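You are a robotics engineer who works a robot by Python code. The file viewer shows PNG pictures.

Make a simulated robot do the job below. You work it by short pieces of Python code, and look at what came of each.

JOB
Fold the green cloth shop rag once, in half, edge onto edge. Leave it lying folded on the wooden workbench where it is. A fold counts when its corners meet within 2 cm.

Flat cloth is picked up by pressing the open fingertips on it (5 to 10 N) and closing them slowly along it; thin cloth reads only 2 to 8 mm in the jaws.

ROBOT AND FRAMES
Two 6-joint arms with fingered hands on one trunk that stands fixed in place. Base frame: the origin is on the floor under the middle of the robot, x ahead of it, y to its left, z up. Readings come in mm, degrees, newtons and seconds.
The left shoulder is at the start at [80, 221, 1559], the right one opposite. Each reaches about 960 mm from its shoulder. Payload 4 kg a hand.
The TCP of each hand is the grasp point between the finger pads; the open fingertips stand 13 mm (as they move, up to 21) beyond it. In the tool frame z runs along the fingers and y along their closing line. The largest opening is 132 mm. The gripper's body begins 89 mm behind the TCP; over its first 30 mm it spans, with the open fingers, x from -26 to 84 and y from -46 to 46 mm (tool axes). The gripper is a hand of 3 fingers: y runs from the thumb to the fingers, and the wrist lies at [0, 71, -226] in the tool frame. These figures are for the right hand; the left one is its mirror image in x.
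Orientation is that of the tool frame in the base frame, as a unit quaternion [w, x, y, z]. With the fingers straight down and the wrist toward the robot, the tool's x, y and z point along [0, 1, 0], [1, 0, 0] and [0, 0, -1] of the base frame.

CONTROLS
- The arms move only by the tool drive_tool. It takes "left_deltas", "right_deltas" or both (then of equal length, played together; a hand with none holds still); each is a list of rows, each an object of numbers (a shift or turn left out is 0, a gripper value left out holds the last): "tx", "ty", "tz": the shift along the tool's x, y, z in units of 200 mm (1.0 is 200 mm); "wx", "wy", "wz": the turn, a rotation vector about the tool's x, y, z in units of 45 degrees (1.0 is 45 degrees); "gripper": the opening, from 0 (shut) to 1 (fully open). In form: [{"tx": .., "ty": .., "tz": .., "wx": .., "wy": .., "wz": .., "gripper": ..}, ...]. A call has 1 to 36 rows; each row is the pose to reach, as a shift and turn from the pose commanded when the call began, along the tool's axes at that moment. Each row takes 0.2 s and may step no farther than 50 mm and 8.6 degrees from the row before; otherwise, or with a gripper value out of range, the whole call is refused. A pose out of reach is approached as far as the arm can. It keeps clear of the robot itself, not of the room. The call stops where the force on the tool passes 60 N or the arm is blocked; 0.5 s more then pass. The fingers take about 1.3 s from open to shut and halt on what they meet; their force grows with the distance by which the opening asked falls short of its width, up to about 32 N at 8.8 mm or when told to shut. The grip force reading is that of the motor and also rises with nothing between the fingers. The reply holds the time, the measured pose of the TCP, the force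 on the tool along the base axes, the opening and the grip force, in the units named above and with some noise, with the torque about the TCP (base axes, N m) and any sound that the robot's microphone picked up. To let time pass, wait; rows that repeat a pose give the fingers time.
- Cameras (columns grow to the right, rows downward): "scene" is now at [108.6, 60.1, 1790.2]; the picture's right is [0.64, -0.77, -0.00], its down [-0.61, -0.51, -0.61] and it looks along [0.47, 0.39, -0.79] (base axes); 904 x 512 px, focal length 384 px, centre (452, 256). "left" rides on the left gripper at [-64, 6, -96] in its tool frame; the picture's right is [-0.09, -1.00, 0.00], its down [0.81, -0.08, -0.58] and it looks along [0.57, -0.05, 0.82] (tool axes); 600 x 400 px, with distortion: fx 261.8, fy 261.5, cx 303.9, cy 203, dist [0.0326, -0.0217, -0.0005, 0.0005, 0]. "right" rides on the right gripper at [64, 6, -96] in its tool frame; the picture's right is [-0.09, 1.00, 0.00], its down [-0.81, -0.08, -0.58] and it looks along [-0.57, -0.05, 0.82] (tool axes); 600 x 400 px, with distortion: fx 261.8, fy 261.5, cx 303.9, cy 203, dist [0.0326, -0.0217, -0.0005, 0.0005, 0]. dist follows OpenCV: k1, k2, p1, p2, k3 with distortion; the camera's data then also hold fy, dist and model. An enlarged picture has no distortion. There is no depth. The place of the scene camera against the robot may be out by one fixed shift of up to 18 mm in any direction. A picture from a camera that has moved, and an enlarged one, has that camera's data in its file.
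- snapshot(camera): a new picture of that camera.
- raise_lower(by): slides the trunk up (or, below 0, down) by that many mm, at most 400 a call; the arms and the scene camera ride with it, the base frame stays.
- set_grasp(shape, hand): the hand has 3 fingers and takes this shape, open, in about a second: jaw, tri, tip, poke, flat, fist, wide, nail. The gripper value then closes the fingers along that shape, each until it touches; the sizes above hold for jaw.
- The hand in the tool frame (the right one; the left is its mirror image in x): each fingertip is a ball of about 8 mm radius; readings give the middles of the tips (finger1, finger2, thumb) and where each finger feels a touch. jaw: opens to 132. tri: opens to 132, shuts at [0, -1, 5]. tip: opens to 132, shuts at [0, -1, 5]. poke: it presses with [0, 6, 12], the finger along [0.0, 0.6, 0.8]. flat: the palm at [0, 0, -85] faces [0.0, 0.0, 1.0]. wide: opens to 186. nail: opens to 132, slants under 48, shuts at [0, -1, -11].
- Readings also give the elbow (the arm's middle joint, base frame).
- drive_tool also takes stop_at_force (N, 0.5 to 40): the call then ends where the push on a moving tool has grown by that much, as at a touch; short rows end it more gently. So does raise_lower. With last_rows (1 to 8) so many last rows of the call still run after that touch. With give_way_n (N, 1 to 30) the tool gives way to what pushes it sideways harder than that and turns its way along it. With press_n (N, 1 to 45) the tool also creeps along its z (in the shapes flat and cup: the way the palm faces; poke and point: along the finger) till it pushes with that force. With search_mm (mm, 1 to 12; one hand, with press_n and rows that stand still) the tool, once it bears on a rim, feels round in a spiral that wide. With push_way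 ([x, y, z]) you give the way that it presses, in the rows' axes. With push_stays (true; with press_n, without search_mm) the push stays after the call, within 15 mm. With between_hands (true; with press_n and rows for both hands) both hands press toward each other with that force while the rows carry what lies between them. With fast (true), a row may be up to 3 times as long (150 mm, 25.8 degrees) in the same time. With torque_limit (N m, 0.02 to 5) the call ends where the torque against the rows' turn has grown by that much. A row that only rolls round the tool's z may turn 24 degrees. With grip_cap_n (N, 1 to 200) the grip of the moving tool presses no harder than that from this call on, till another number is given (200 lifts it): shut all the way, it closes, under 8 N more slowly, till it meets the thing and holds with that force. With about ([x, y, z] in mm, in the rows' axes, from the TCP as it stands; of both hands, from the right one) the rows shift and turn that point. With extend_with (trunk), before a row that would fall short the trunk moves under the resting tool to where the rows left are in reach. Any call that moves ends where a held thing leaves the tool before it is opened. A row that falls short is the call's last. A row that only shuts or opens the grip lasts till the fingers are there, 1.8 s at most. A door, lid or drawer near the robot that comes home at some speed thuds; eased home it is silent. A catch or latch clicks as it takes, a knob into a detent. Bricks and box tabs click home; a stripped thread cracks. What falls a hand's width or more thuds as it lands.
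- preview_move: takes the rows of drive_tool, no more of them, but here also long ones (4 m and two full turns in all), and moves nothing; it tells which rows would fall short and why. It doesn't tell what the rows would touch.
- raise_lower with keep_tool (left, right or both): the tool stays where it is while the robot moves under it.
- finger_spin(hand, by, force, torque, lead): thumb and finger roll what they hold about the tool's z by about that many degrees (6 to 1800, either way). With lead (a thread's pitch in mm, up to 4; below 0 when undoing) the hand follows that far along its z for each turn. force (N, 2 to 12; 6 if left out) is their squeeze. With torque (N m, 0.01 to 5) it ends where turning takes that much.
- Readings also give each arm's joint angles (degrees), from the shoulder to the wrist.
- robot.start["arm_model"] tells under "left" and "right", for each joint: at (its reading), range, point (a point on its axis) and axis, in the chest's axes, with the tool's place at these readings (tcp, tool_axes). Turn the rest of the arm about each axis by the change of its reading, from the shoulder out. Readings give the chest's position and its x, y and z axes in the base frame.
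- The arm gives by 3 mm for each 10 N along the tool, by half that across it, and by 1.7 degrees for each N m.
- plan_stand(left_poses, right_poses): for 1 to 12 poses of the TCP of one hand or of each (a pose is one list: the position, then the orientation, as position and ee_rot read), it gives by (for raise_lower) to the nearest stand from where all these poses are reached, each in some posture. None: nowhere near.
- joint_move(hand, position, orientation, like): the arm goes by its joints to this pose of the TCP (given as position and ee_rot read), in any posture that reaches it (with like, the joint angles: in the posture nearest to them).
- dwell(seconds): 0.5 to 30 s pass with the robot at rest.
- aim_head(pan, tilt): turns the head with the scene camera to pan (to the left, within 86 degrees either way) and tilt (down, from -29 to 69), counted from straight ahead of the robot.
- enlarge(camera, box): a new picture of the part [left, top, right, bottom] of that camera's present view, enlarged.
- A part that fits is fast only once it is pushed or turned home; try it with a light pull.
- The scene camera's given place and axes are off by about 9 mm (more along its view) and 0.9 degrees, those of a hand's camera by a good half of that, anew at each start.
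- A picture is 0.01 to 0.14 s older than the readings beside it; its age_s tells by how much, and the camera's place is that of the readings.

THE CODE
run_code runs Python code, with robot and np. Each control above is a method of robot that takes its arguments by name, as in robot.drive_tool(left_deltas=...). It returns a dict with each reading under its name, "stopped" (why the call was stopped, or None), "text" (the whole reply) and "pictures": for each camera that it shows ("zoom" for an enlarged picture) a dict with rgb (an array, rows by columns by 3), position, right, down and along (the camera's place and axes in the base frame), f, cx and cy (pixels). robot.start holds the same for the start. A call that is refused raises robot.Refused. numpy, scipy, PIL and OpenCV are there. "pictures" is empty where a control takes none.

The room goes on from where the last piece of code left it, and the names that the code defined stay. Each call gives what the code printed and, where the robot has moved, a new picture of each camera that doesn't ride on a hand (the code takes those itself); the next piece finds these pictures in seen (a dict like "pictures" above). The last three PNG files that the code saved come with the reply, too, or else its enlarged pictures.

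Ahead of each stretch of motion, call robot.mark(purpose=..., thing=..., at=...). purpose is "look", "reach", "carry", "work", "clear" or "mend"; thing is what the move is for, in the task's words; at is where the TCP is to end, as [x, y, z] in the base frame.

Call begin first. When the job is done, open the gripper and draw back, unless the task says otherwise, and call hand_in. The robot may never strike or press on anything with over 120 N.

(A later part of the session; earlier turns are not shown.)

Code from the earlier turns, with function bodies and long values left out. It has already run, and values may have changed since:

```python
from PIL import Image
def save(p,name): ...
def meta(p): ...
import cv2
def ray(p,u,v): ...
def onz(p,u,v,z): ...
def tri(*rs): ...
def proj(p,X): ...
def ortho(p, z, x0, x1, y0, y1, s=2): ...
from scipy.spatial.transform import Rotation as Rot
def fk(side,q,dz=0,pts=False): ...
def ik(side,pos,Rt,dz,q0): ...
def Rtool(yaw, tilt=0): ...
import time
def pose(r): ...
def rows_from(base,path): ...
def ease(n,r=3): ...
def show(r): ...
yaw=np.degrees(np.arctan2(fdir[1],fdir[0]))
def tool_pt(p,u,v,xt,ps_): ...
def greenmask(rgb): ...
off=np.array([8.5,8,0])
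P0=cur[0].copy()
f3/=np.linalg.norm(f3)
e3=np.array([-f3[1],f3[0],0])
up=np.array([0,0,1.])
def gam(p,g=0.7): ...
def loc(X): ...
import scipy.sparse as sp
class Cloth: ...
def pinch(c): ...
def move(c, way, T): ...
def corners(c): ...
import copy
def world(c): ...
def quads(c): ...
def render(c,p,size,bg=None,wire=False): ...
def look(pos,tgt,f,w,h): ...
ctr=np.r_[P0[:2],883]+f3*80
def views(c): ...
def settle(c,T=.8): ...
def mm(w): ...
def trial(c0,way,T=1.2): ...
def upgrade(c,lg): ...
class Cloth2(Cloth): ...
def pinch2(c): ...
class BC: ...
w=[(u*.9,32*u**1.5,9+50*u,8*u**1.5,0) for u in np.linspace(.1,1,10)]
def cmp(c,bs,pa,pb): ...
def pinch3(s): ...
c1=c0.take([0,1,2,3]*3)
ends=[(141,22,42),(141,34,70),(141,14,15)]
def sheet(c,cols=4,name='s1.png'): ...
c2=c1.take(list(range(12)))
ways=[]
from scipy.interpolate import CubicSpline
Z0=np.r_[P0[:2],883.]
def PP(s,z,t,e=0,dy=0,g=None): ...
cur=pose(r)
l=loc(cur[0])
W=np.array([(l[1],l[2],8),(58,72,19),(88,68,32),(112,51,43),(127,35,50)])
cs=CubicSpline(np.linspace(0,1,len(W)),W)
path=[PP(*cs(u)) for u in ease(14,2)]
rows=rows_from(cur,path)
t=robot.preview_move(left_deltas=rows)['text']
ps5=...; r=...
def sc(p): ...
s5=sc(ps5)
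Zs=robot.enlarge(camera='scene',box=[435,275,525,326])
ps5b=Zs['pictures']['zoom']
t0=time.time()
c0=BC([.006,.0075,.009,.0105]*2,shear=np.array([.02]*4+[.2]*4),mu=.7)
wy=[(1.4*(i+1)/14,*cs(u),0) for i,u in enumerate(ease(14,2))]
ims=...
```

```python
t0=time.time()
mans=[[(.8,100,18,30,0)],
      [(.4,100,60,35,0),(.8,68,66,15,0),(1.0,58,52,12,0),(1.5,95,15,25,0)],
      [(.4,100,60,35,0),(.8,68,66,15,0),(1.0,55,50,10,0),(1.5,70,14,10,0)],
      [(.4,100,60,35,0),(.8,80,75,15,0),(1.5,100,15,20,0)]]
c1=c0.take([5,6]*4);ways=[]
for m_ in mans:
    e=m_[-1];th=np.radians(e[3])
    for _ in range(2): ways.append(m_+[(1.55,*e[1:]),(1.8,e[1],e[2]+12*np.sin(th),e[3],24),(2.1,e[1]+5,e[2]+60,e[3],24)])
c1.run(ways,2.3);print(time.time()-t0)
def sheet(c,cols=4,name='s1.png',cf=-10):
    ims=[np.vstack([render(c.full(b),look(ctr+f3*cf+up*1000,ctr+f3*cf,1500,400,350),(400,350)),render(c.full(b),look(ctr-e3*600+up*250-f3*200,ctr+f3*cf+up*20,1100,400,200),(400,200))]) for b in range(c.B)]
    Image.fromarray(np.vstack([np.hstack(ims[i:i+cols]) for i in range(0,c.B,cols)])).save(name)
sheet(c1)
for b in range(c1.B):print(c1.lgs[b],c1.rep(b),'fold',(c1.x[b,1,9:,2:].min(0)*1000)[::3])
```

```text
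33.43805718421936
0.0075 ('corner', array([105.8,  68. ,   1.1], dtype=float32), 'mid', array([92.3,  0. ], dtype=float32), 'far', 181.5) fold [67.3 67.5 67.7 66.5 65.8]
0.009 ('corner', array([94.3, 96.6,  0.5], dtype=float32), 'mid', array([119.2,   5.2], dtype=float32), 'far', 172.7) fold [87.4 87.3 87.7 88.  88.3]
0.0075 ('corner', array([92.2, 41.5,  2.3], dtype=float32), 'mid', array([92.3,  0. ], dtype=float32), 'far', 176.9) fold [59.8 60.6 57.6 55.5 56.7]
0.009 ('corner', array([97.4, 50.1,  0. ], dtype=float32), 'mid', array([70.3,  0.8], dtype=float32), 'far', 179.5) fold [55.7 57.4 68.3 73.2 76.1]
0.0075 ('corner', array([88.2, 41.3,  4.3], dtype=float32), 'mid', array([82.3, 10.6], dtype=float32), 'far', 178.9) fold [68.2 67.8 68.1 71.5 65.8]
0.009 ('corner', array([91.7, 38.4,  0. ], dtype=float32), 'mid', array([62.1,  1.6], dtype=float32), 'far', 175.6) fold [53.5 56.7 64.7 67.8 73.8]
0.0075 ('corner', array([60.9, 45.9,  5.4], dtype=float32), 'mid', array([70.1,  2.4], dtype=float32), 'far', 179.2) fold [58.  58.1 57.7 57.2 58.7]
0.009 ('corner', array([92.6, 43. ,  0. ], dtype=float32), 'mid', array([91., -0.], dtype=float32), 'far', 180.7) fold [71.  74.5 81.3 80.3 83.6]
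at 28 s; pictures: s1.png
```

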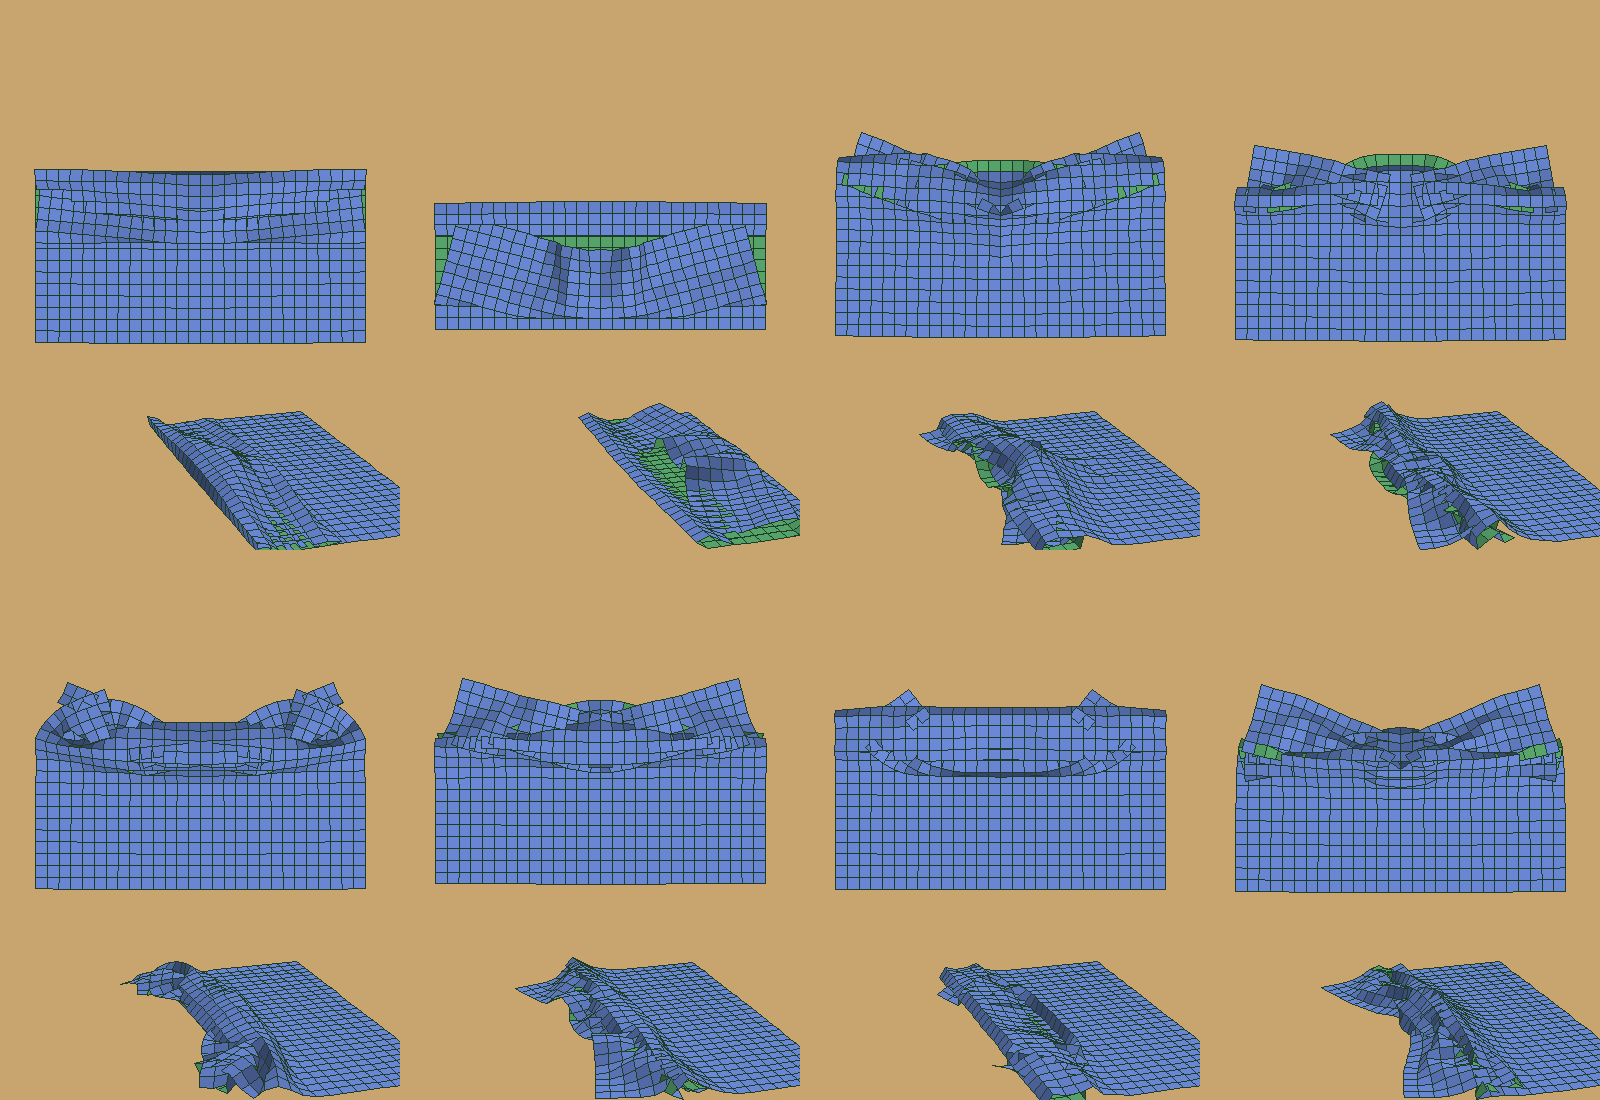

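```python
from scipy.spatial import cKDTree
class FC:
    def __init__(s,lgs,n=29,shear=.15,mu=.6,muc=.6,damp=6.,half=False):
        s.n=n;s.half=half;s.m=m=n//2+3 if half else n;s.j0=2 if half else n//2;s.a=a=.22/(n-1);s.B=B=len(lgs);F=np.float32
        I,J=np.meshgrid(np.arange(n),np.arange(m)-s.j0,indexing='ij');s.I=I.ravel();s.J=J.ravel()
        s.x=np.tile(np.stack([J*a,I*a-.031,0*I])[:,None],(1,B,1,1)).astype(F);s.v=np.zeros_like(s.x)
        wi=np.ones(n);wi[[0,-1]]=.5;wj=np.ones(m);wj[-1]=.5
        if not half: wj[0]=.5
        s.wi=wi[:,None].astype(F);s.wj=wj[None].astype(F);s.im=(1/(s.wi*s.wj*a*a)).astype(F)
        s.kb=(9.81*np.array(lgs)**3/a**2).reshape(B,1,1).astype(F);s.k=130.;s.ks=(200*np.ones(B)*shear).reshape(B,1,1).astype(F)
        s.dt=3e-4;s.mu=mu;s.muc=muc;s.damp=damp;s.cnt=0;s.lgs=list(lgs);s.th=.0016
        ix=np.arange(n*m).reshape(n,m);q=[ix[:-1,:-1].ravel(),ix[1:,:-1].ravel(),ix[1:,1:].ravel(),ix[:-1,1:].ravel()]
        s.T=np.vstack([np.c_[q[0],q[1],q[2]],np.c_[q[0],q[2],q[3]]]);s.TI=s.I[s.T].mean(1);s.TJ=s.J[s.T].mean(1);s.keys=np.zeros(0,int);s.sg=np.zeros(0)
    def take(s,ix):
        c=copy.copy(s);c.x=s.x[:,ix].copy();c.v=s.v[:,ix].copy()
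        for k in('kb','ks'):setattr(c,k,getattr(s,k)[ix].copy())
        if hasattr(s,'st'):c.st=s.st[ix].copy()
        if hasattr(s,'rel') and s.rel.ndim==3:c.rel=s.rel[:,ix].copy()
        c.B=len(ix);c.cnt=0;c.lgs=[s.lgs[i] for i in ix];c.keys=np.zeros(0,int);c.sg=np.zeros(0);return c
    def broad(s):
        N=s.n*s.m;P=[];Tt=[]
        for b in range(s.B):
            Y=s.x[:,b].reshape(3,-1).T;M=cKDTree(Y).sparse_distance_matrix(cKDTree(Y[s.T].mean(1)),s.a*1.05,output_type='ndarray')
            i,t=M['i'],M['j'];ok=np.hypot(s.I[i]-s.TI[t],s.J[i]-s.TJ[t])>1.75
            P.append(i[ok]+b*N);Tt.append(t[ok])
        s.cp=np.concatenate(P);t=np.concatenate(Tt);s.ct=s.T[t]+(s.cp//N*N)[:,None];s.ck=s.cp*len(s.T)+t
    def narrow(s):
        X=s.x.reshape(3,-1).T;p=X[s.cp];a=X[s.ct[:,0]];u=X[s.ct[:,1]]-a;w=X[s.ct[:,2]]-a;r_=p-a
        nr=np.cross(u,w);A2=(nr*nr).sum(1)+1e-18;b2=(np.cross(u,r_)*nr).sum(1)/A2;b1=(np.cross(r_,w)*nr).sum(1)/A2;bw=np.c_[1-b1-b2,b1,b2]
        nr/=np.sqrt(A2)[:,None];d=(r_*nr).sum(1);ok=(bw.min(1)>-.08)&(abs(d)<.004)
        sg=np.sign(d[ok]);k=s.ck[ok]
        if len(s.keys):
            z=np.minimum(np.searchsorted(s.keys,k),len(s.keys)-1);old=(s.keys[z]==k)&(abs(d[ok])<.0012);sg[old]=s.sg[z[old]]
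        o=np.argsort(k);s.keys=k[o];s.sg=sg[o];K=len(k)
        ix=np.c_[s.cp[ok],s.ct[ok]];wt=np.c_[np.ones(K),-bw[ok]].astype(np.float32)
        s.G=sp.csr_matrix((wt.ravel(),ix.ravel(),np.arange(0,4*K+1,4)),shape=(K,len(X)));s.GT=s.G.T;s.nr=(nr[ok]*sg[:,None]).astype(np.float32)
    def step(s,pin=None,pos=None,mask=None,sph=None):
        x=s.x;a=s.a;F=np.zeros_like(x);S=slice;A=S(None);xd=x+s.v*np.float32(2e-4)
        for p,q,l0,k in (((S(1,None),A),(S(0,-1),A),a,s.k*s.wj),((A,S(1,None)),(A,S(0,-1)),a,s.k*s.wi),((S(1,None),S(1,None)),(S(0,-1),S(0,-1)),a*2**.5,s.ks),((S(1,None),S(0,-1)),(S(0,-1),S(1,None)),a*2**.5,s.ks)):
            p=(A,A)+p;q=(A,A)+q;d=xd[p]-xd[q] if False else x[p]-x[q];d*=k*(1-np.float32(l0)/np.sqrt(d[0]*d[0]+d[1]*d[1]+d[2]*d[2]));F[p]-=d;F[q]+=d
        for p,q,r_,w in (((S(2,None),A),(S(1,-1),A),(S(0,-2),A),s.wj),((A,S(2,None)),(A,S(1,-1)),(A,S(0,-2)),s.wi)):
            p=(A,A)+p;q=(A,A)+q;r_=(A,A)+r_;b=xd[p]+xd[r_]-2*xd[q];s2=np.minimum((b[0]*b[0]+b[1]*b[1]+b[2]*b[2])*np.float32(.25/a/a),np.float32(.95))
            b*=s.kb*w/(1-s2)**np.float32(.68);F[p]-=b;F[r_]-=b;F[q]+=2*b
        t=(xd[:,:,1:,1:]+xd[:,:,:-1,:-1]-xd[:,:,1:,:-1]-xd[:,:,:-1,1:])*(2*s.kb)
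        F[:,:,1:,1:]-=t;F[:,:,:-1,:-1]-=t;F[:,:,1:,:-1]+=t;F[:,:,:-1,1:]+=t
        v=s.v;dt=np.float32(s.dt);v+=F*(s.im*dt);v[2]-=9.81*dt;v*=np.float32(1-s.damp*dt)
        if s.cnt%40==0:s.broad()
        if s.cnt%8==0:s.narrow()
        s.cnt+=1;xf=x.reshape(3,-1);vf=v.reshape(3,-1)
        if len(s.nr):
            d=((s.G@xf.T)*s.nr).sum(1);vr=s.G@vf.T;vn=(vr*s.nr).sum(1)
            j=np.maximum(0,np.minimum((s.th-d)*150,.1)-vn)*(d<s.th)*np.float32(.15)
            vt=vr-vn[:,None]*s.nr;J=j[:,None]*s.nr-vt*np.minimum(.15,s.muc*j/(np.sqrt((vt*vt).sum(1))+1e-9))[:,None]
            vf+=(s.GT@J).T
        if sph is not None:
            C,V,rad=sph # 3,B,K
            nn=int(s.n*.5);xs=x[:,:,None,:nn];vs=v[:,:,:nn]
            q=xs-C[...,None,None];dd=np.sqrt((q*q).sum(0));h=dd<rad
            if h.any():
                b_,k_,i_,j_=np.nonzero(h);q=q[:,b_,k_,i_,j_]/dd[h];vr=vs[:,b_,i_,j_]-V[:,b_,k_];vn=(vr*q).sum(0)
                j=np.maximum(0,np.minimum((rad-dd[h])*150,.08)-vn)*.5;vt=vr-vn*q
                vs[:,b_,i_,j_]+=j*q-vt*np.minimum(.5,j/(np.sqrt((vt*vt).sum(0))+1e-9))
        dn=np.maximum(0,-x[2]/dt-v[2]);v[2]+=dn
        vt=np.sqrt(v[0]**2+v[1]**2)+np.float32(1e-9);v[:2]*=np.maximum(0,1-s.mu*dn/vt)
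        if pin is not None:
            xb=x.reshape(3,s.B,-1);vb=v.reshape(3,s.B,-1);nv=(pos-xb[:,:,pin])/dt
            vb[:,:,pin]=nv if mask is None else np.where(mask[None,:,None],nv,vb[:,:,pin])
        x+=dt*v
        if s.half:
            for arr in(x,v):
                arr[0,:,:,2]=0;arr[...,1]=arr[...,3];arr[...,0]=arr[...,4];arr[0,:,:,:2]*=-1
    def pinch_mid(s):
        loop={0:(-.008,.000),1:(-.001,.003),2:(.001,.0105),3:(.000,.018),4:(.007,.0175),5:(.006,.010),6:(.007,.003)};pin=[];tg=[]
        for i,(y,z) in loop.items():
            for j in ((-1,0,1) if i in(2,5) else (0,)):
                pin.append(i*s.m+s.j0+j);tg.append([j*s.a*.9,y-.0034*abs(j),z])
        s.pin=np.array(pin);tg=np.array(tg).T;x0=s.x.reshape(3,s.B,-1)[:,0][:,s.pin].copy();N=int(.5/s.dt)
        for k in range(N+300):
            u=min(1,k/N);p=x0+(tg-x0)*u;p[2]=tg[2]*np.sqrt(1-(1-u)**2);s.step(s.pin,p[:,None])
        s.rel=tg-np.array([[0],[0],[.009]]);s.st=np.tile([0,9.,0,0,0,0],(s.B,1))
    def run(s,ways,T):
        # rows: time, f, z, tilt, opening, e, yaw(toward +e)
        N=int(T/s.dt);t=np.arange(N+1)*s.dt;Sx=[]
        for b,w_ in enumerate(ways):
            w_=np.array([list(q)+[0]*(7-len(q)) for q in w_],float)
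            W=np.vstack([np.r_[0,s.st[b]],w_]);Sx.append(np.stack([np.interp(t,W[:,0],W[:,i]) for i in range(1,7)],1))
        Sx=np.stack(Sx,1);th=np.radians(Sx[...,2,None]);ca,sa=np.cos(th),np.sin(th);ya=np.radians(Sx[...,5,None]);cy,sy_=np.cos(ya),np.sin(ya)
        def tf(e,y,z,k):
            yy=y*ca[k]+z*sa[k];return np.stack([Sx[k,:,4,None]/1e3+e*cy[k]+yy*sy_[k],Sx[k,:,0,None]/1e3-e*sy_[k]+yy*cy[k],Sx[k,:,1,None]/1e3-y*sa[k]+z*ca[k]])
        se=np.array([0,0,.012,.012,-.012,-.012]);sy=np.array([-.006,-.013,.008,.016,.008,.016]);sz=np.array([-.002,.008,-.003,.005,-.003,.005]);sg=np.array([-1,-.95,1,.95,1,.95])/2e3;Cp=None
        for k in range(1,N+1):
            mask=Sx[k,:,3]<3;C=tf(se,sy+sg*Sx[k,:,3,None],sz,k).astype(np.float32);V=(C-Cp)/s.dt if Cp is not None else 0*C;Cp=C
            s.step(s.pin,tf(*s.rel,k),mask,(C,V,np.float32(.008)) if not mask.all() else None)
        s.st=Sx[-1]
    def full(s,b):
        h=s.x[:,b].transpose(1,2,0)
        if s.half:h=h[:,2:];h=np.concatenate([h[:,:0:-1]*[-1,1,1],h],1)
        o=type('o',(),{})();o.x=h.reshape(-1,3).astype(float);o.idx=np.arange(s.n**2).reshape(s.n,s.n);return o
    def rep(s,b): x=s.full(b).x.reshape(s.n,s.n,3)*1000;return 'C',x[0,0],'B',x[0,-1],'M',x[0,s.n//2],'D',x[-1,0,:2],'A',x[-1,-1,:2],'fold',x[11:,::7,1].min(0)
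def render(c,p,size,bg=None):
    X=world(c);Q=quads(c);d=X-p['position'];cc=np.stack([d@p['right'],d@p['down'],d@p['along']],1)
    uv=np.c_[p['cx']+p['f']*cc[:,0]/cc[:,2],p['cy']+p['f']*cc[:,1]/cc[:,2]]
    im=np.full((size[1],size[0],3),(200,165,110),np.uint8);zb=np.full((size[1],size[0]),1e9)
    nrm=np.cross(X[Q[:,2]]-X[Q[:,0]],X[Q[:,3]]-X[Q[:,1]]);nrm/=np.linalg.norm(nrm,axis=1)[:,None]+1e-9;n=c.idx.shape[0]
    for k,q in enumerate(Q):
        if (cc[q,2]<10).any():continue
        col=np.array((90,170,110) if (nrm[k]@d[q[0]])>0 else (110,140,220))*(.45+.55*abs(nrm[k]@np.array([.2,-.3,.93])))*(1 if (k//(n-1)+k%(n-1))%2 else .9)
        if k in(0,n-2):col=np.array((255,40,40))
        for t in(q[[0,1,2]],q[[0,2,3]]):
            P=uv[t];x0,y0=np.maximum(np.floor(P.min(0)).astype(int),0);x1,y1=np.minimum(np.ceil(P.max(0)).astype(int)+1,size)
            det=(P[1,0]-P[0,0])*(P[2,1]-P[0,1])-(P[2,0]-P[0,0])*(P[1,1]-P[0,1])
            if x1<=x0 or y1<=y0 or abs(det)<1e-6:continue
            gx=np.arange(x0,x1)[None]-P[0,0];gy=np.arange(y0,y1)[:,None]-P[0,1]
            b1=(gx*(P[2,1]-P[0,1])-gy*(P[2,0]-P[0,0]))/det;b2=(gy*(P[1,0]-P[0,0])-gx*(P[1,1]-P[0,1]))/det
            z=cc[t[0],2]*(1-b1-b2)+cc[t[1],2]*b1+cc[t[2],2]*b2;m=(b1>=0)&(b2>=0)&(b1+b2<=1)&(z<zb[y0:y1,x0:x1])
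            zb[y0:y1,x0:x1][m]=z[m];im[y0:y1,x0:x1][m]=col
    return im
t0=time.time()
c0=FC([.007,.0085,.010]*2,shear=np.array([.05]*3+[.15]*3),half=True,mu=.7);c0.pinch_mid();c0.run([w]*6,1.0)
for b in range(6):print(c0.rep(b)[:2])
c0.run([wy]*6,1.6);print(time.time()-t0)
for b in range(6):print(c0.rep(b))
ims=[cv2.resize(render(c0.full(b),s5,(904,512))[30:490,150:750],(480,368),interpolation=cv2.INTER_AREA) for b in range(6)]
Image.fromarray(np.vstack([np.hstack(ims[:3]),np.hstack(ims[3:])])).save('s1.png')
```

```text
('C', array([-46.3, -15.8,   0. ]))
('C', array([-48.2, -16.8,   0. ]))
('C', array([-49.7, -17.6,   0. ]))
('C', array([-44.5, -12.8,   0. ]))
('C', array([-45.3, -15.3,   0. ]))
('C', array([-47.2, -17.5,   0. ]))
26.535355806350708
('C', array([-10.2,  52. ,   0. ]), 'B', array([10.2, 52. ,  0. ]), 'M', array([  0. , 115. ,  35.3]), 'D', array([-109.9,  185.4]), 'A', array([109.9, 185.4]), 'fold', array([74.2, 75.4, 75. , 75.4, 74.2]))
('C', array([-13.1,  50. ,   0. ]), 'B', array([13.1, 50. ,  0. ]), 'M', array([  0. , 115. ,  35.3]), 'D', array([-109.8,  185.9]), 'A', array([109.8, 185.9]), 'fold', array([76. , 75.7, 75. , 75.7, 76. ]))
('C', array([-20.6,  49.4,   0. ]), 'B', array([20.6, 49.4,  0. ]), 'M', array([  0. , 115. ,  35.3]), 'D', array([-109.8,  186.1]), 'A', array([109.8, 186.1]), 'fold', array([76.4, 75.9, 75.2, 75.9, 76.4]))
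('C', array([-90.6,  90.6,   4.6]), 'B', array([90.6, 90.6,  4.6]), 'M', array([  0. , 115. ,  35.3]), 'D', array([-110.2,  182.6]), 'A', array([110.2, 182.6]), 'fold', array([80.7, 78.7, 73.1, 78.7, 80.7]))
('C', array([-76.2,  73.2,  10.1]), 'B', array([76.2, 73.2, 10.1]), 'M', array([  0. , 115. ,  35.3]), 'D', array([-110.1,  182.8]), 'A', array([110.1, 182.8]), 'fold', array([80.6, 75.8, 73.2, 75.8, 80.6]))
('C', array([-89.1,  87.1,   8. ]), 'B', array([89.1, 87.1,  8. ]), 'M', array([  0. , 115. ,  35.3]), 'D', array([-110. ,  183.1]), 'A', array([110. , 183.1]), 'fold', array([81. , 76.1, 73.2, 76.1, 81. ]))
at 28 s; pictures: s1.png
```

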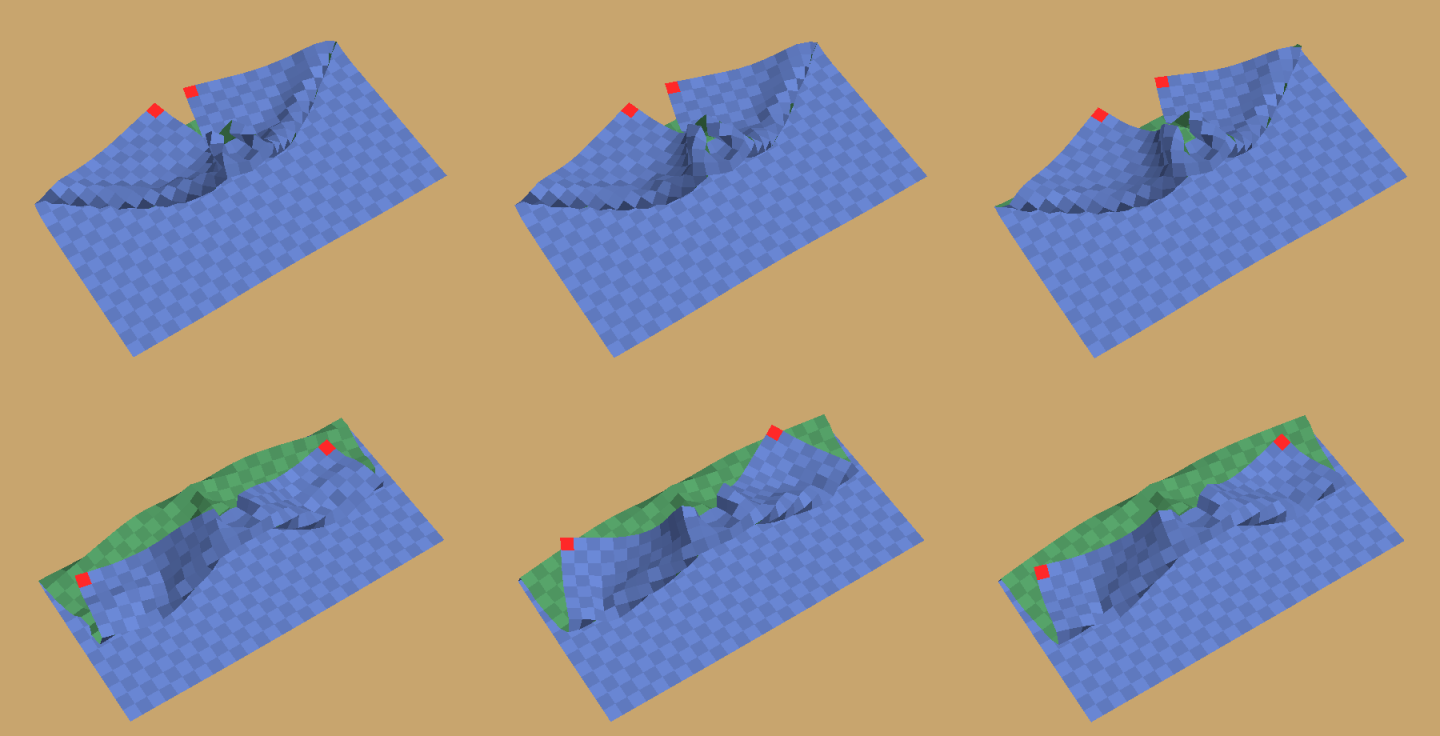

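```python
t0=time.time()
def rel(m_,o=24):
    e=m_[-1];th=np.radians(e[3]);T=e[0]
    return m_+[(T+.05,*e[1:]),(T+.3,e[1],e[2]+o/2*np.sin(th),e[3],o),(T+.6,e[1]+3,e[2]+60,e[3],o)]
mans=[[(1.,98,18,30,0)],
      [(.4,100,65,40,0),(.8,72,80,25,0),(1.0,55,75,20,0),(1.3,62,45,20,0),(1.7,92,15,25,0)],
      [(.4,100,65,40,0),(.8,60,75,20,0),(1.0,30,68,10,0),(1.3,38,40,15,0),(1.7,75,15,20,0)],
      [(.4,100,65,40,0),(.8,85,85,30,0),(1.6,100,17,30,0)]]
c1=c0.take([1,4]*4);ways=[rel(m_) for m_ in mans for _ in range(2)]
c1.run(ways,2.5);print(time.time()-t0)
sheet(c1)
for b in range(c1.B):print(c1.lgs[b],c1.rep(b))
```

```text
42.6861310005188
0.0085 ('C', array([-53.9,  49.2,   0. ]), 'B', array([53.9, 49.2,  0. ]), 'M', array([ 0. , 87.7,  3.4]), 'D', array([-109.8,  185.9]), 'A', array([109.8, 185.9]), 'fold', array([76. , 75.6, 75.8, 75.6, 76. ]))
0.0085 ('C', array([-100. ,   64.4,    0. ]), 'B', array([100. ,  64.4,   0. ]), 'M', array([ 0. , 81.2, 16.4]), 'D', array([-110.1,  182.8]), 'A', array([110.1, 182.8]), 'fold', array([73. , 73.1, 73.1, 73.1, 73. ]))
0.0085 ('C', array([-9.7, 65.9,  0. ]), 'B', array([ 9.7, 65.9,  0. ]), 'M', array([ 0. , 96.3,  9.3]), 'D', array([-109.8,  185.9]), 'A', array([109.8, 185.9]), 'fold', array([55.8, 60.1, 60.5, 60.1, 55.8]))
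0.0085 ('C', array([-95.7,  40.9,   0. ]), 'B', array([95.7, 40.9,  0. ]), 'M', array([ 0. , 86.3,  1.3]), 'D', array([-110. ,  182.7]), 'A', array([110. , 182.7]), 'fold', array([57.1, 57.1, 57. , 57.1, 57.1]))
0.0085 ('C', array([-12.7,  49.1,   0. ]), 'B', array([12.7, 49.1,  0. ]), 'M', array([ 0. , 73.3,  1.7]), 'D', array([-110. ,  185.1]), 'A', array([110. , 185.1]), 'fold', array([53.8, 51.9, 51.6, 51.9, 53.8]))
0.0085 ('C', array([-73.9,  42.2,  -0. ]), 'B', array([73.9, 42.2, -0. ]), 'M', array([ 0. , 69.9,  3.1]), 'D', array([-110.3,  181.9]), 'A', array([110.3, 181.9]), 'fold', array([49.8, 50.3, 49.3, 50.3, 49.8]))
0.0085 ('C', array([-47.4,  56. ,   0. ]), 'B', array([47.4, 56. ,  0. ]), 'M', array([ 0. , 93.6,  8.8]), 'D', array([-109.8,  185.9]), 'A', array([109.8, 185.9]), 'fold', array([100.7,  83.8,  69.9,  83.8, 100.7]))
0.0085 ('C', array([-103.9,  103.4,    7.2]), 'B', array([103.9, 103.4,   7.2]), 'M', array([ 0. , 79.4,  5.4]), 'D', array([-110.1,  182.8]), 'A', array([110.1, 182.8]), 'fold', array([90.3, 77.8, 65.7, 77.8, 90.3]))
at 28 s; pictures: s1.png
```

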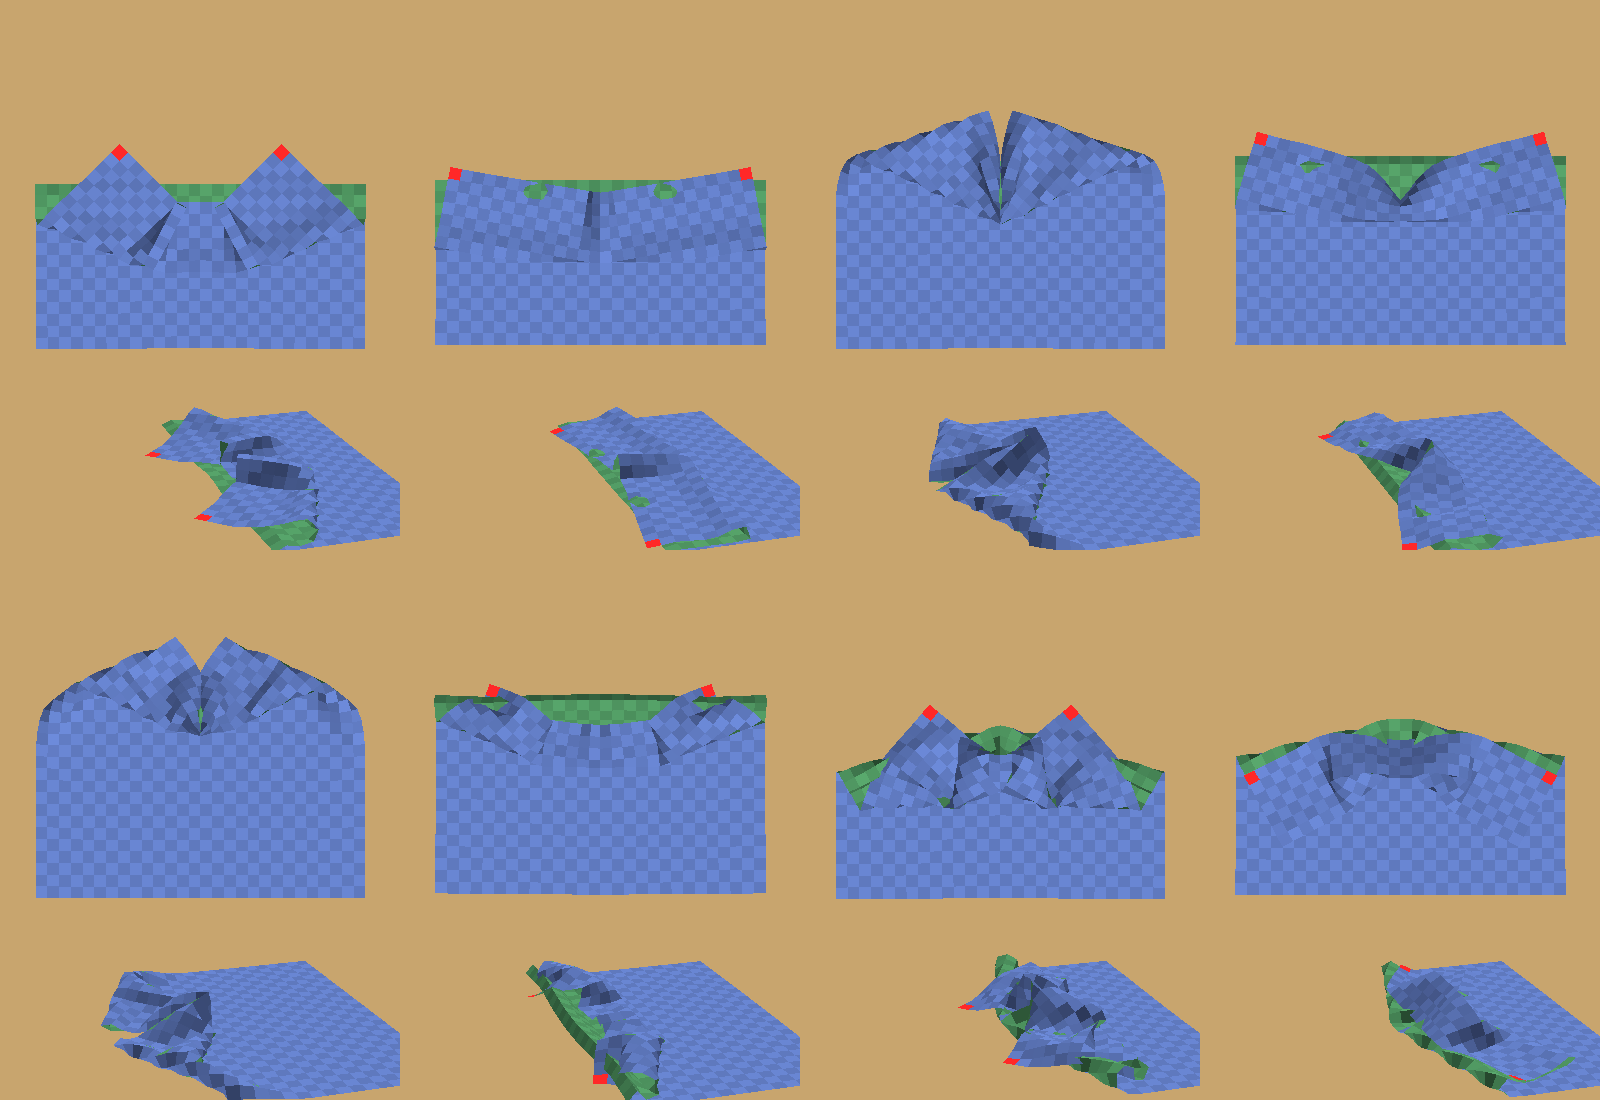

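```python
t0=time.time()
mans=[[(.5,112,20,30,0),(1.4,70,16,15,0)],
      [(1.4,70,16,15,0)],
      [(.5,112,20,30,0),(1.3,55,16,10,0),(1.9,105,17,25,0)],
      [(1.2,55,16,10,0),(1.9,105,17,25,0)]]
c1=c0.take([1,4]*4);ways=[rel(m_) for m_ in mans for _ in range(2)]
c1.run(ways,2.6);print(time.time()-t0)
sheet(c1)
for b in range(c1.B):print(c1.lgs[b],c1.rep(b))
```

```text
48.521615982055664
0.0085 ('C', array([-46. ,  32.5,   0. ]), 'B', array([46. , 32.5,  0. ]), 'M', array([ 0. , 93.3,  0.7]), 'D', array([-109.8,  185.9]), 'A', array([109.8, 185.9]), 'fold', array([76. , 75.6, 75.5, 75.6, 76. ]))
0.0085 ('C', array([-105.3,   62. ,    0. ]), 'B', array([105.3,  62. ,   0. ]), 'M', array([ 0. , 67.2,  5.2]), 'D', array([-110.1,  182.8]), 'A', array([110.1, 182.8]), 'fold', array([72.9, 73.1, 73.2, 73.1, 72.9]))
0.0085 ('C', array([-36.5,  39.2,   0. ]), 'B', array([36.5, 39.2,  0. ]), 'M', array([  0. , 105.3,   1.7]), 'D', array([-109.8,  185.9]), 'A', array([109.8, 185.9]), 'fold', array([76. , 75.6, 75.5, 75.6, 76. ]))
0.0085 ('C', array([-104.6,   43.4,   -0. ]), 'B', array([104.6,  43.4,  -0. ]), 'M', array([ 0. , 71.1,  0. ]), 'D', array([-110.1,  182.8]), 'A', array([110.1, 182.8]), 'fold', array([65.3, 65.1, 65.2, 65.1, 65.3]))
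0.0085 ('C', array([-48.8,  36.9,   0. ]), 'B', array([48.8, 36.9,  0. ]), 'M', array([ 0. , 75.8,  3.8]), 'D', array([-109.8,  185.9]), 'A', array([109.8, 185.9]), 'fold', array([76. , 75.6, 75.5, 75.6, 76. ]))
0.0085 ('C', array([-97.2,  47. ,  -0. ]), 'B', array([97.2, 47. , -0. ]), 'M', array([ 0. , 94.6,  1.5]), 'D', array([-110.1,  182.8]), 'A', array([110.1, 182.8]), 'fold', array([77.2, 78.3, 78.9, 78.3, 77.2]))
0.0085 ('C', array([-39. ,  35.9,   0. ]), 'B', array([39. , 35.9,  0. ]), 'M', array([ 0. , 84.7,  1.6]), 'D', array([-109.8,  185.9]), 'A', array([109.8, 185.9]), 'fold', array([76. , 75.6, 75.1, 75.6, 76. ]))
0.0085 ('C', array([-98.9,  63.6,   0. ]), 'B', array([98.9, 63.6,  0. ]), 'M', array([  0. , 103.7,   1.1]), 'D', array([-110.1,  182.8]), 'A', array([110.1, 182.8]), 'fold', array([73. , 73.1, 73.2, 73.1, 73. ]))
at 28 s; pictures: s1.png
```

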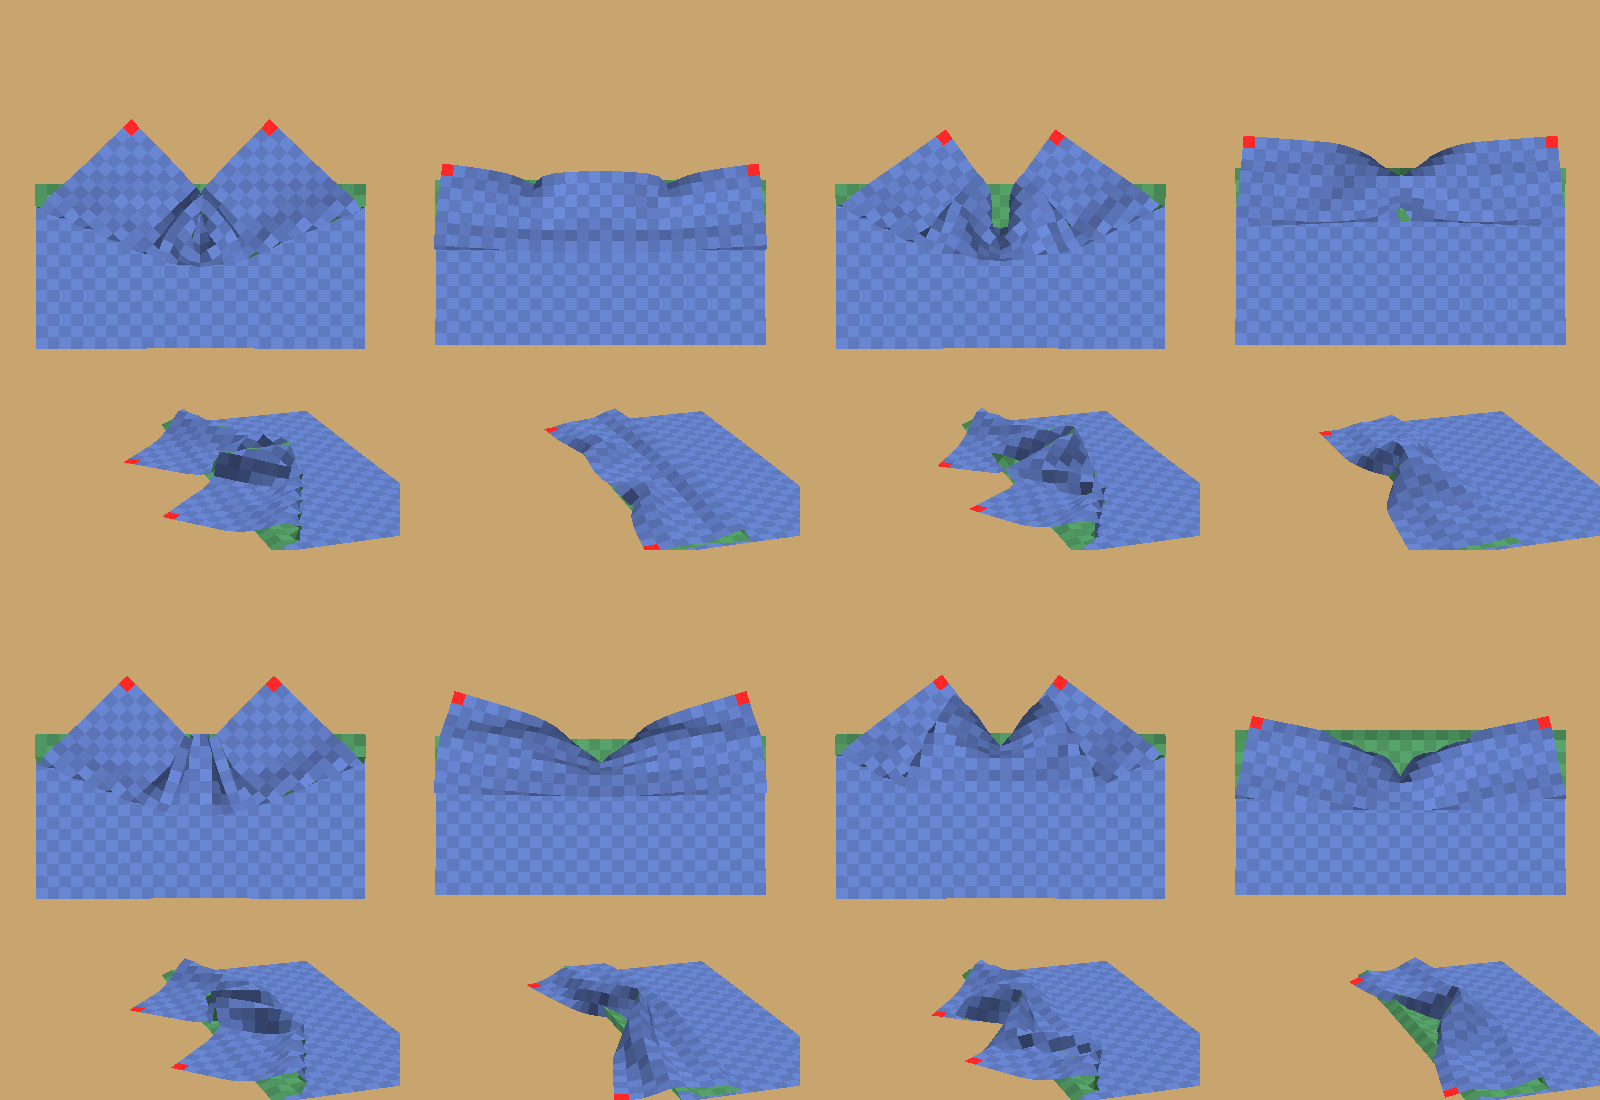

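```python
def big(p,g=.6,k=1.6): return dict(rgb=cv2.resize(gam(p,g)['rgb'],None,fx=k,fy=k,interpolation=cv2.INTER_CUBIC))
pa=robot.enlarge(camera='left',box=[240,205,360,295])['pictures']['zoom'];save(big(pa),'z1.png')
pb=robot.enlarge(camera='left',box=[240,0,450,200])['pictures']['zoom'];save(big(pb),'z2.png')
pc=robot.enlarge(camera='scene',box=[436,290,486,322])['pictures']['zoom'];save(big(pc,.7,1.2),'z3.png')
```

```text
at 28 s; pictures: z1.png, z2.png, z3.png
```

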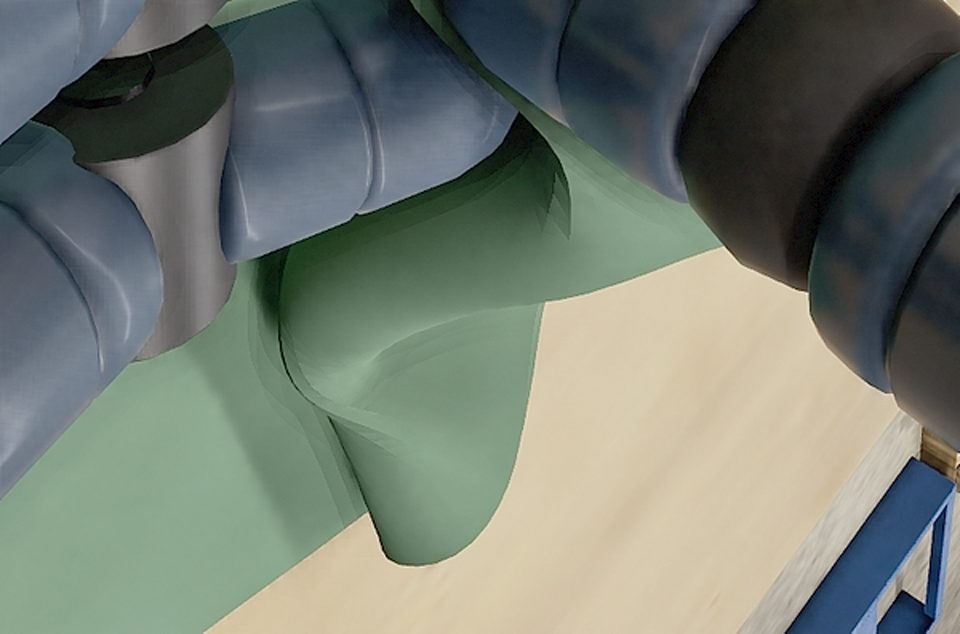

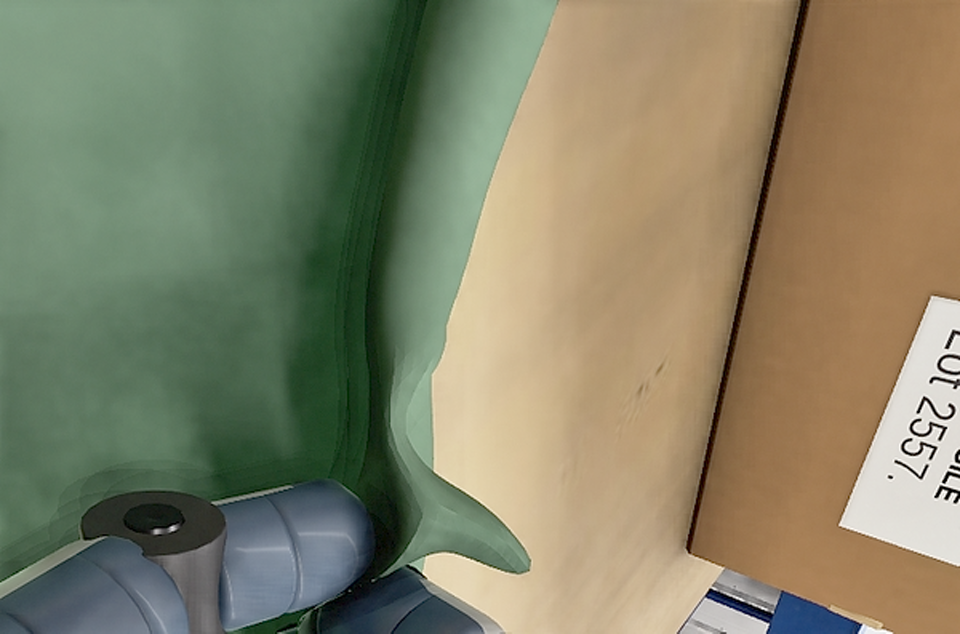

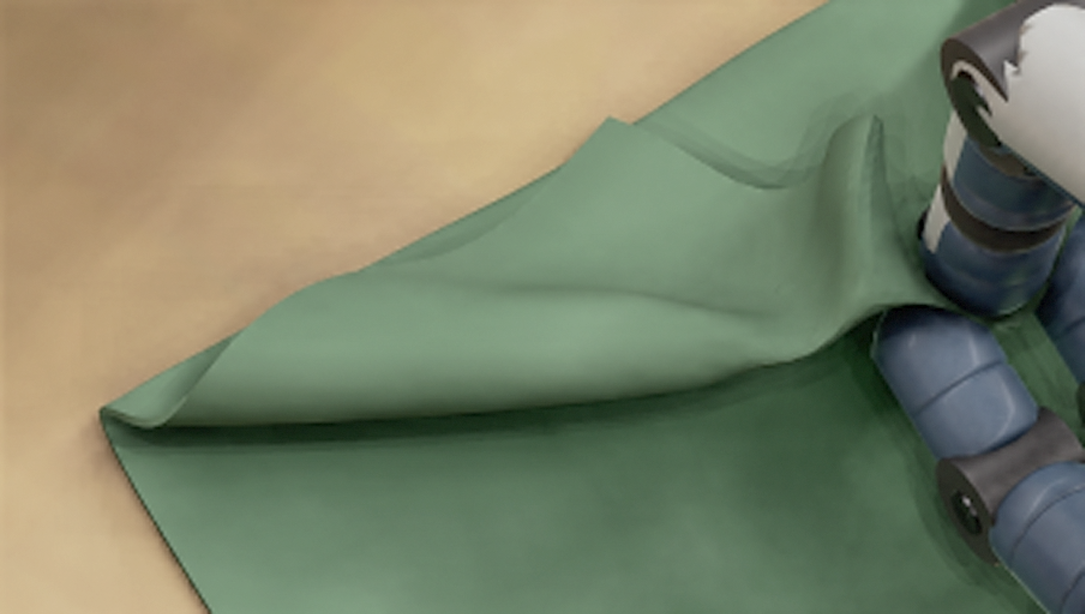

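```python
def Rh(flip,side,tilt,yaw_e=0):
    # closing axis along e; side>0: wrist leans toward +f (robot's right); tilt>0: wrist leans toward -e (robot)
    y=e3*(-1 if flip else 1);z=-up;R0=np.stack([np.cross(y,z),y,z],1)
    Rs=Rot.from_rotvec(np.cross(up,f3)*np.radians(side)).as_matrix();Rt=Rot.from_rotvec(np.cross(up,-e3)*np.radians(tilt)).as_matrix()
    return Rot.from_rotvec(up*np.radians(yaw_e)).as_matrix()@Rt@Rs@R0
def LP(e,f,z): return Z0+e*e3+f*f3+z*up
seeds={'right':[[-40,45,0,30,a,-80,b] for a,b in((0,0),(40,60),(-40,-60),(30,130),(-30,-130))],'left':[[20,30,0,50,a,-80,b] for a,b in((0,0),(40,60),(-40,-60),(30,150),(-30,-150))]}
def best(side,p,Rm,dz):
    o=None
    for s_ in seeds[side]:
        q,e=ik(side,p,Rm,dz,s_)
        if o is None or e<o[1]:o=(q,e)
        if e<.5:break
    return o
for dz in (-60,-110,-160):
    for flip in (0,1):
        for sd in (0,15,30,40):
            o=[best('right',LP(*p),Rh(flip,sd,t),dz) for p,t in(((0,150,10),0),((25,150,130),10),((-75,150,20),35))]
            print('R',dz,flip,sd,[round(x[1]) for x in o],o[0][0],o[2][0])
        o=[best('left',LP(*p),Rh(flip,0,t),dz) for p,t in(((0,-25,10),0),((25,-25,130),10),((-75,-25,20),35))]
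        print('L',dz,flip,[round(x[1]) for x in o],o[0][0],o[1][0],o[2][0])
```

```text
R -60 0 0 [65, 25, 18] [ -43.6   54.8    0.    12.1 -145.1   76.1 -129.6] [-60.   53.9   0.   12.1   6.2 -63.8  74.8]
R -60 0 15 [39, 0, 0] [ -41.4   53.     0.    12.1 -138.1   72.6 -140.6] [-58.7  39.1   0.   38.7   8.9 -68.   65.7]
R -60 0 30 [20, 0, 0] [ -38.8   50.3    0.    12.1 -128.7   69.6 -154.8] [-56.1  27.7   0.   55.1  15.6 -63.6  51.7]
R -60 0 40 [13, 0, 0] [ -37.    48.     0.    12.1 -121.2   68.2 -166.1] [-53.8  22.9   0.   59.4  22.7 -58.5  39.7]
L -60 0 [6, 20, 0] [ 20.4  52.7   0.   12.1 155.9  96.  145.1] [  21.6   40.9    0.    54.8  -21.6 -115.8  -48.1] [ 37.2  14.5   0.   79.   -4.2 -96.3 -56.3]
R -60 1 0 [34, 0, 41] [-53.3  53.4   0.   12.1 133.6  54.3  96.8] [-69.3  48.3   0.   12.1 102.4  73.2 121.2]
R -60 1 15 [2, 0, 12] [-52.1  51.7   0.   12.1 131.8  46.5 105.3] [-69.5  45.7   0.   12.1  94.8  69.2 133.1]
R -60 1 30 [0, 0, 0] [-50.4  33.1   0.   43.3 -42.5 -43.4 -76.8] [-68.5  31.6   0.   33.8 -91.2 -62.6 -42.8]
R -60 1 40 [0, 0, 0] [-49.1  27.5   0.   48.7 -45.4 -35.1 -68.8] [-66.8  25.3   0.   41.  -98.4 -56.2 -33.7]
L -60 1 [0, 0, 0] [ 30.2  22.8   0.   65.3  32.8 -63.5 122.5] [ 31.3  21.6   0.   84.6  37.9 -73.  129.6] [ 50.3   7.6   0.   74.4  77.  -67.8  87.4]
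R -110 0 0 [49, 14, 1] [ -43.4   58.6    0.    12.1 -145.5   82.1 -126.7] [-60.2  57.9   0.   12.1   5.3 -70.7  77.1]
R -110 0 15 [21, 0, 0] [ -41.    56.9    0.    12.1 -138.7   78.8 -137.4] [-58.7  36.    0.   52.8   8.4 -78.9  67.4]
R -110 0 30 [0, 0, 0] [-38.2  54.2   0.   12.1  50.3 -76.1  28.5] [-56.1  26.1   0.   66.   14.6 -72.7  54.4]
R -110 0 40 [0, 0, 0] [-36.5  42.1   0.   32.   55.6 -78.6  25.9] [-53.8  21.4   0.   70.2  20.9 -67.1  43.6]
L -110 0 [0, 48, 0] [  20.4   44.7    0.    36.4  -25.9 -112.   -42.2] [ 21.2  71.6   0.    1.2 160.6 106.6 139.2] [  37.2   14.7    0.    87.    -4.3 -104.5  -56.9]
R -110 1 0 [16, 0, 21] [-53.6  57.4   0.   12.1 136.   60.2  92.1] [-70.   51.7   0.   12.1 103.1  78.2 116.7]
R -110 1 15 [0, 0, 0] [-52.2  41.6   0.   40.8 -38.6 -60.6 -90.7] [-70.   38.4   0.   34.4 -80.3 -73.8 -63.1]
R -110 1 30 [0, 0, 0] [-50.4  30.    0.   57.1 -36.2 -51.7 -86. ] [-68.5  25.6   0.   53.  -84.4 -63.1 -57.7]
R -110 1 40 [0, 0, 0] [-49.1  24.7   0.   61.9 -37.  -42.9 -79.6] [-66.8  20.3   0.   58.1 -90.2 -55.3 -48.3]
L -110 1 [0, 0, 0] [ 30.2  22.2   0.   74.6  30.9 -70.8 127.5] [ 31.3  23.4   0.   90.3  36.8 -79.  134.3] [ 50.3   6.2   0.   84.7  73.7 -70.1  96.5]
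R -160 0 0 [35, 6, 0] [ -43.2   62.4    0.    12.1 -145.6   87.8 -123.8] [-60.2  49.1   0.   38.2   4.9 -88.3  78.8]
R -160 0 15 [6, 0, 0] [ -40.8   60.8    0.    12.1 -139.    84.8 -134.2] [-58.7  35.4   0.   62.1   8.2 -87.6  68.7]
R -160 0 30 [0, 0, 0] [-38.2  43.9   0.   41.3  48.4 -88.5  43. ] [-56.1  26.1   0.   74.4  14.1 -80.8  56.5]
R -160 0 40 [0, 0, 0] [-36.5  37.7   0.   48.7  54.2 -85.7  36.1] [-53.8  21.3   0.   78.7  19.9 -75.   46.6]
L -160 0 [18, 57, 0] [  20.5   49.2    0.    34.4  -27.1 -115.8  -45.2] [ 21.3  75.7   0.    1.2 160.  112.2 137.2] [  37.2   16.     0.    93.7   -4.5 -112.4  -57.5]
R -160 1 0 [2, 0, 4] [-53.8  61.4   0.   12.1 137.9  66.   87.8] [-70.4  55.3   0.   12.1 103.6  82.8 112.1]
R -160 1 15 [0, 0, 0] [-52.2  39.5   0.   53.  -35.7 -68.6 -97.4] [-70.   33.9   0.   51.1 -77.1 -76.2 -75.5]
R -160 1 30 [0, 0, 0] [-50.4  29.2   0.   66.8 -32.7 -59.1 -92.1] [-68.5  23.3   0.   65.2 -79.6 -64.5 -68.6]
R -160 1 40 [0, 0, 0] [-49.1  23.8   0.   71.6 -32.2 -50.2 -86.5] [-66.8  18.1   0.   69.9 -83.6 -55.8 -59.9]
L -160 1 [0, 0, 0] [ 30.2  22.8   0.   82.   29.8 -77.8 131.7] [ 31.3  26.2   0.   94.8  36.2 -84.9 138.7] [ 50.3   6.    0.   93.2  71.  -72.6 104.9]
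at 28 s; pictures: none, as the robot has not moved
```

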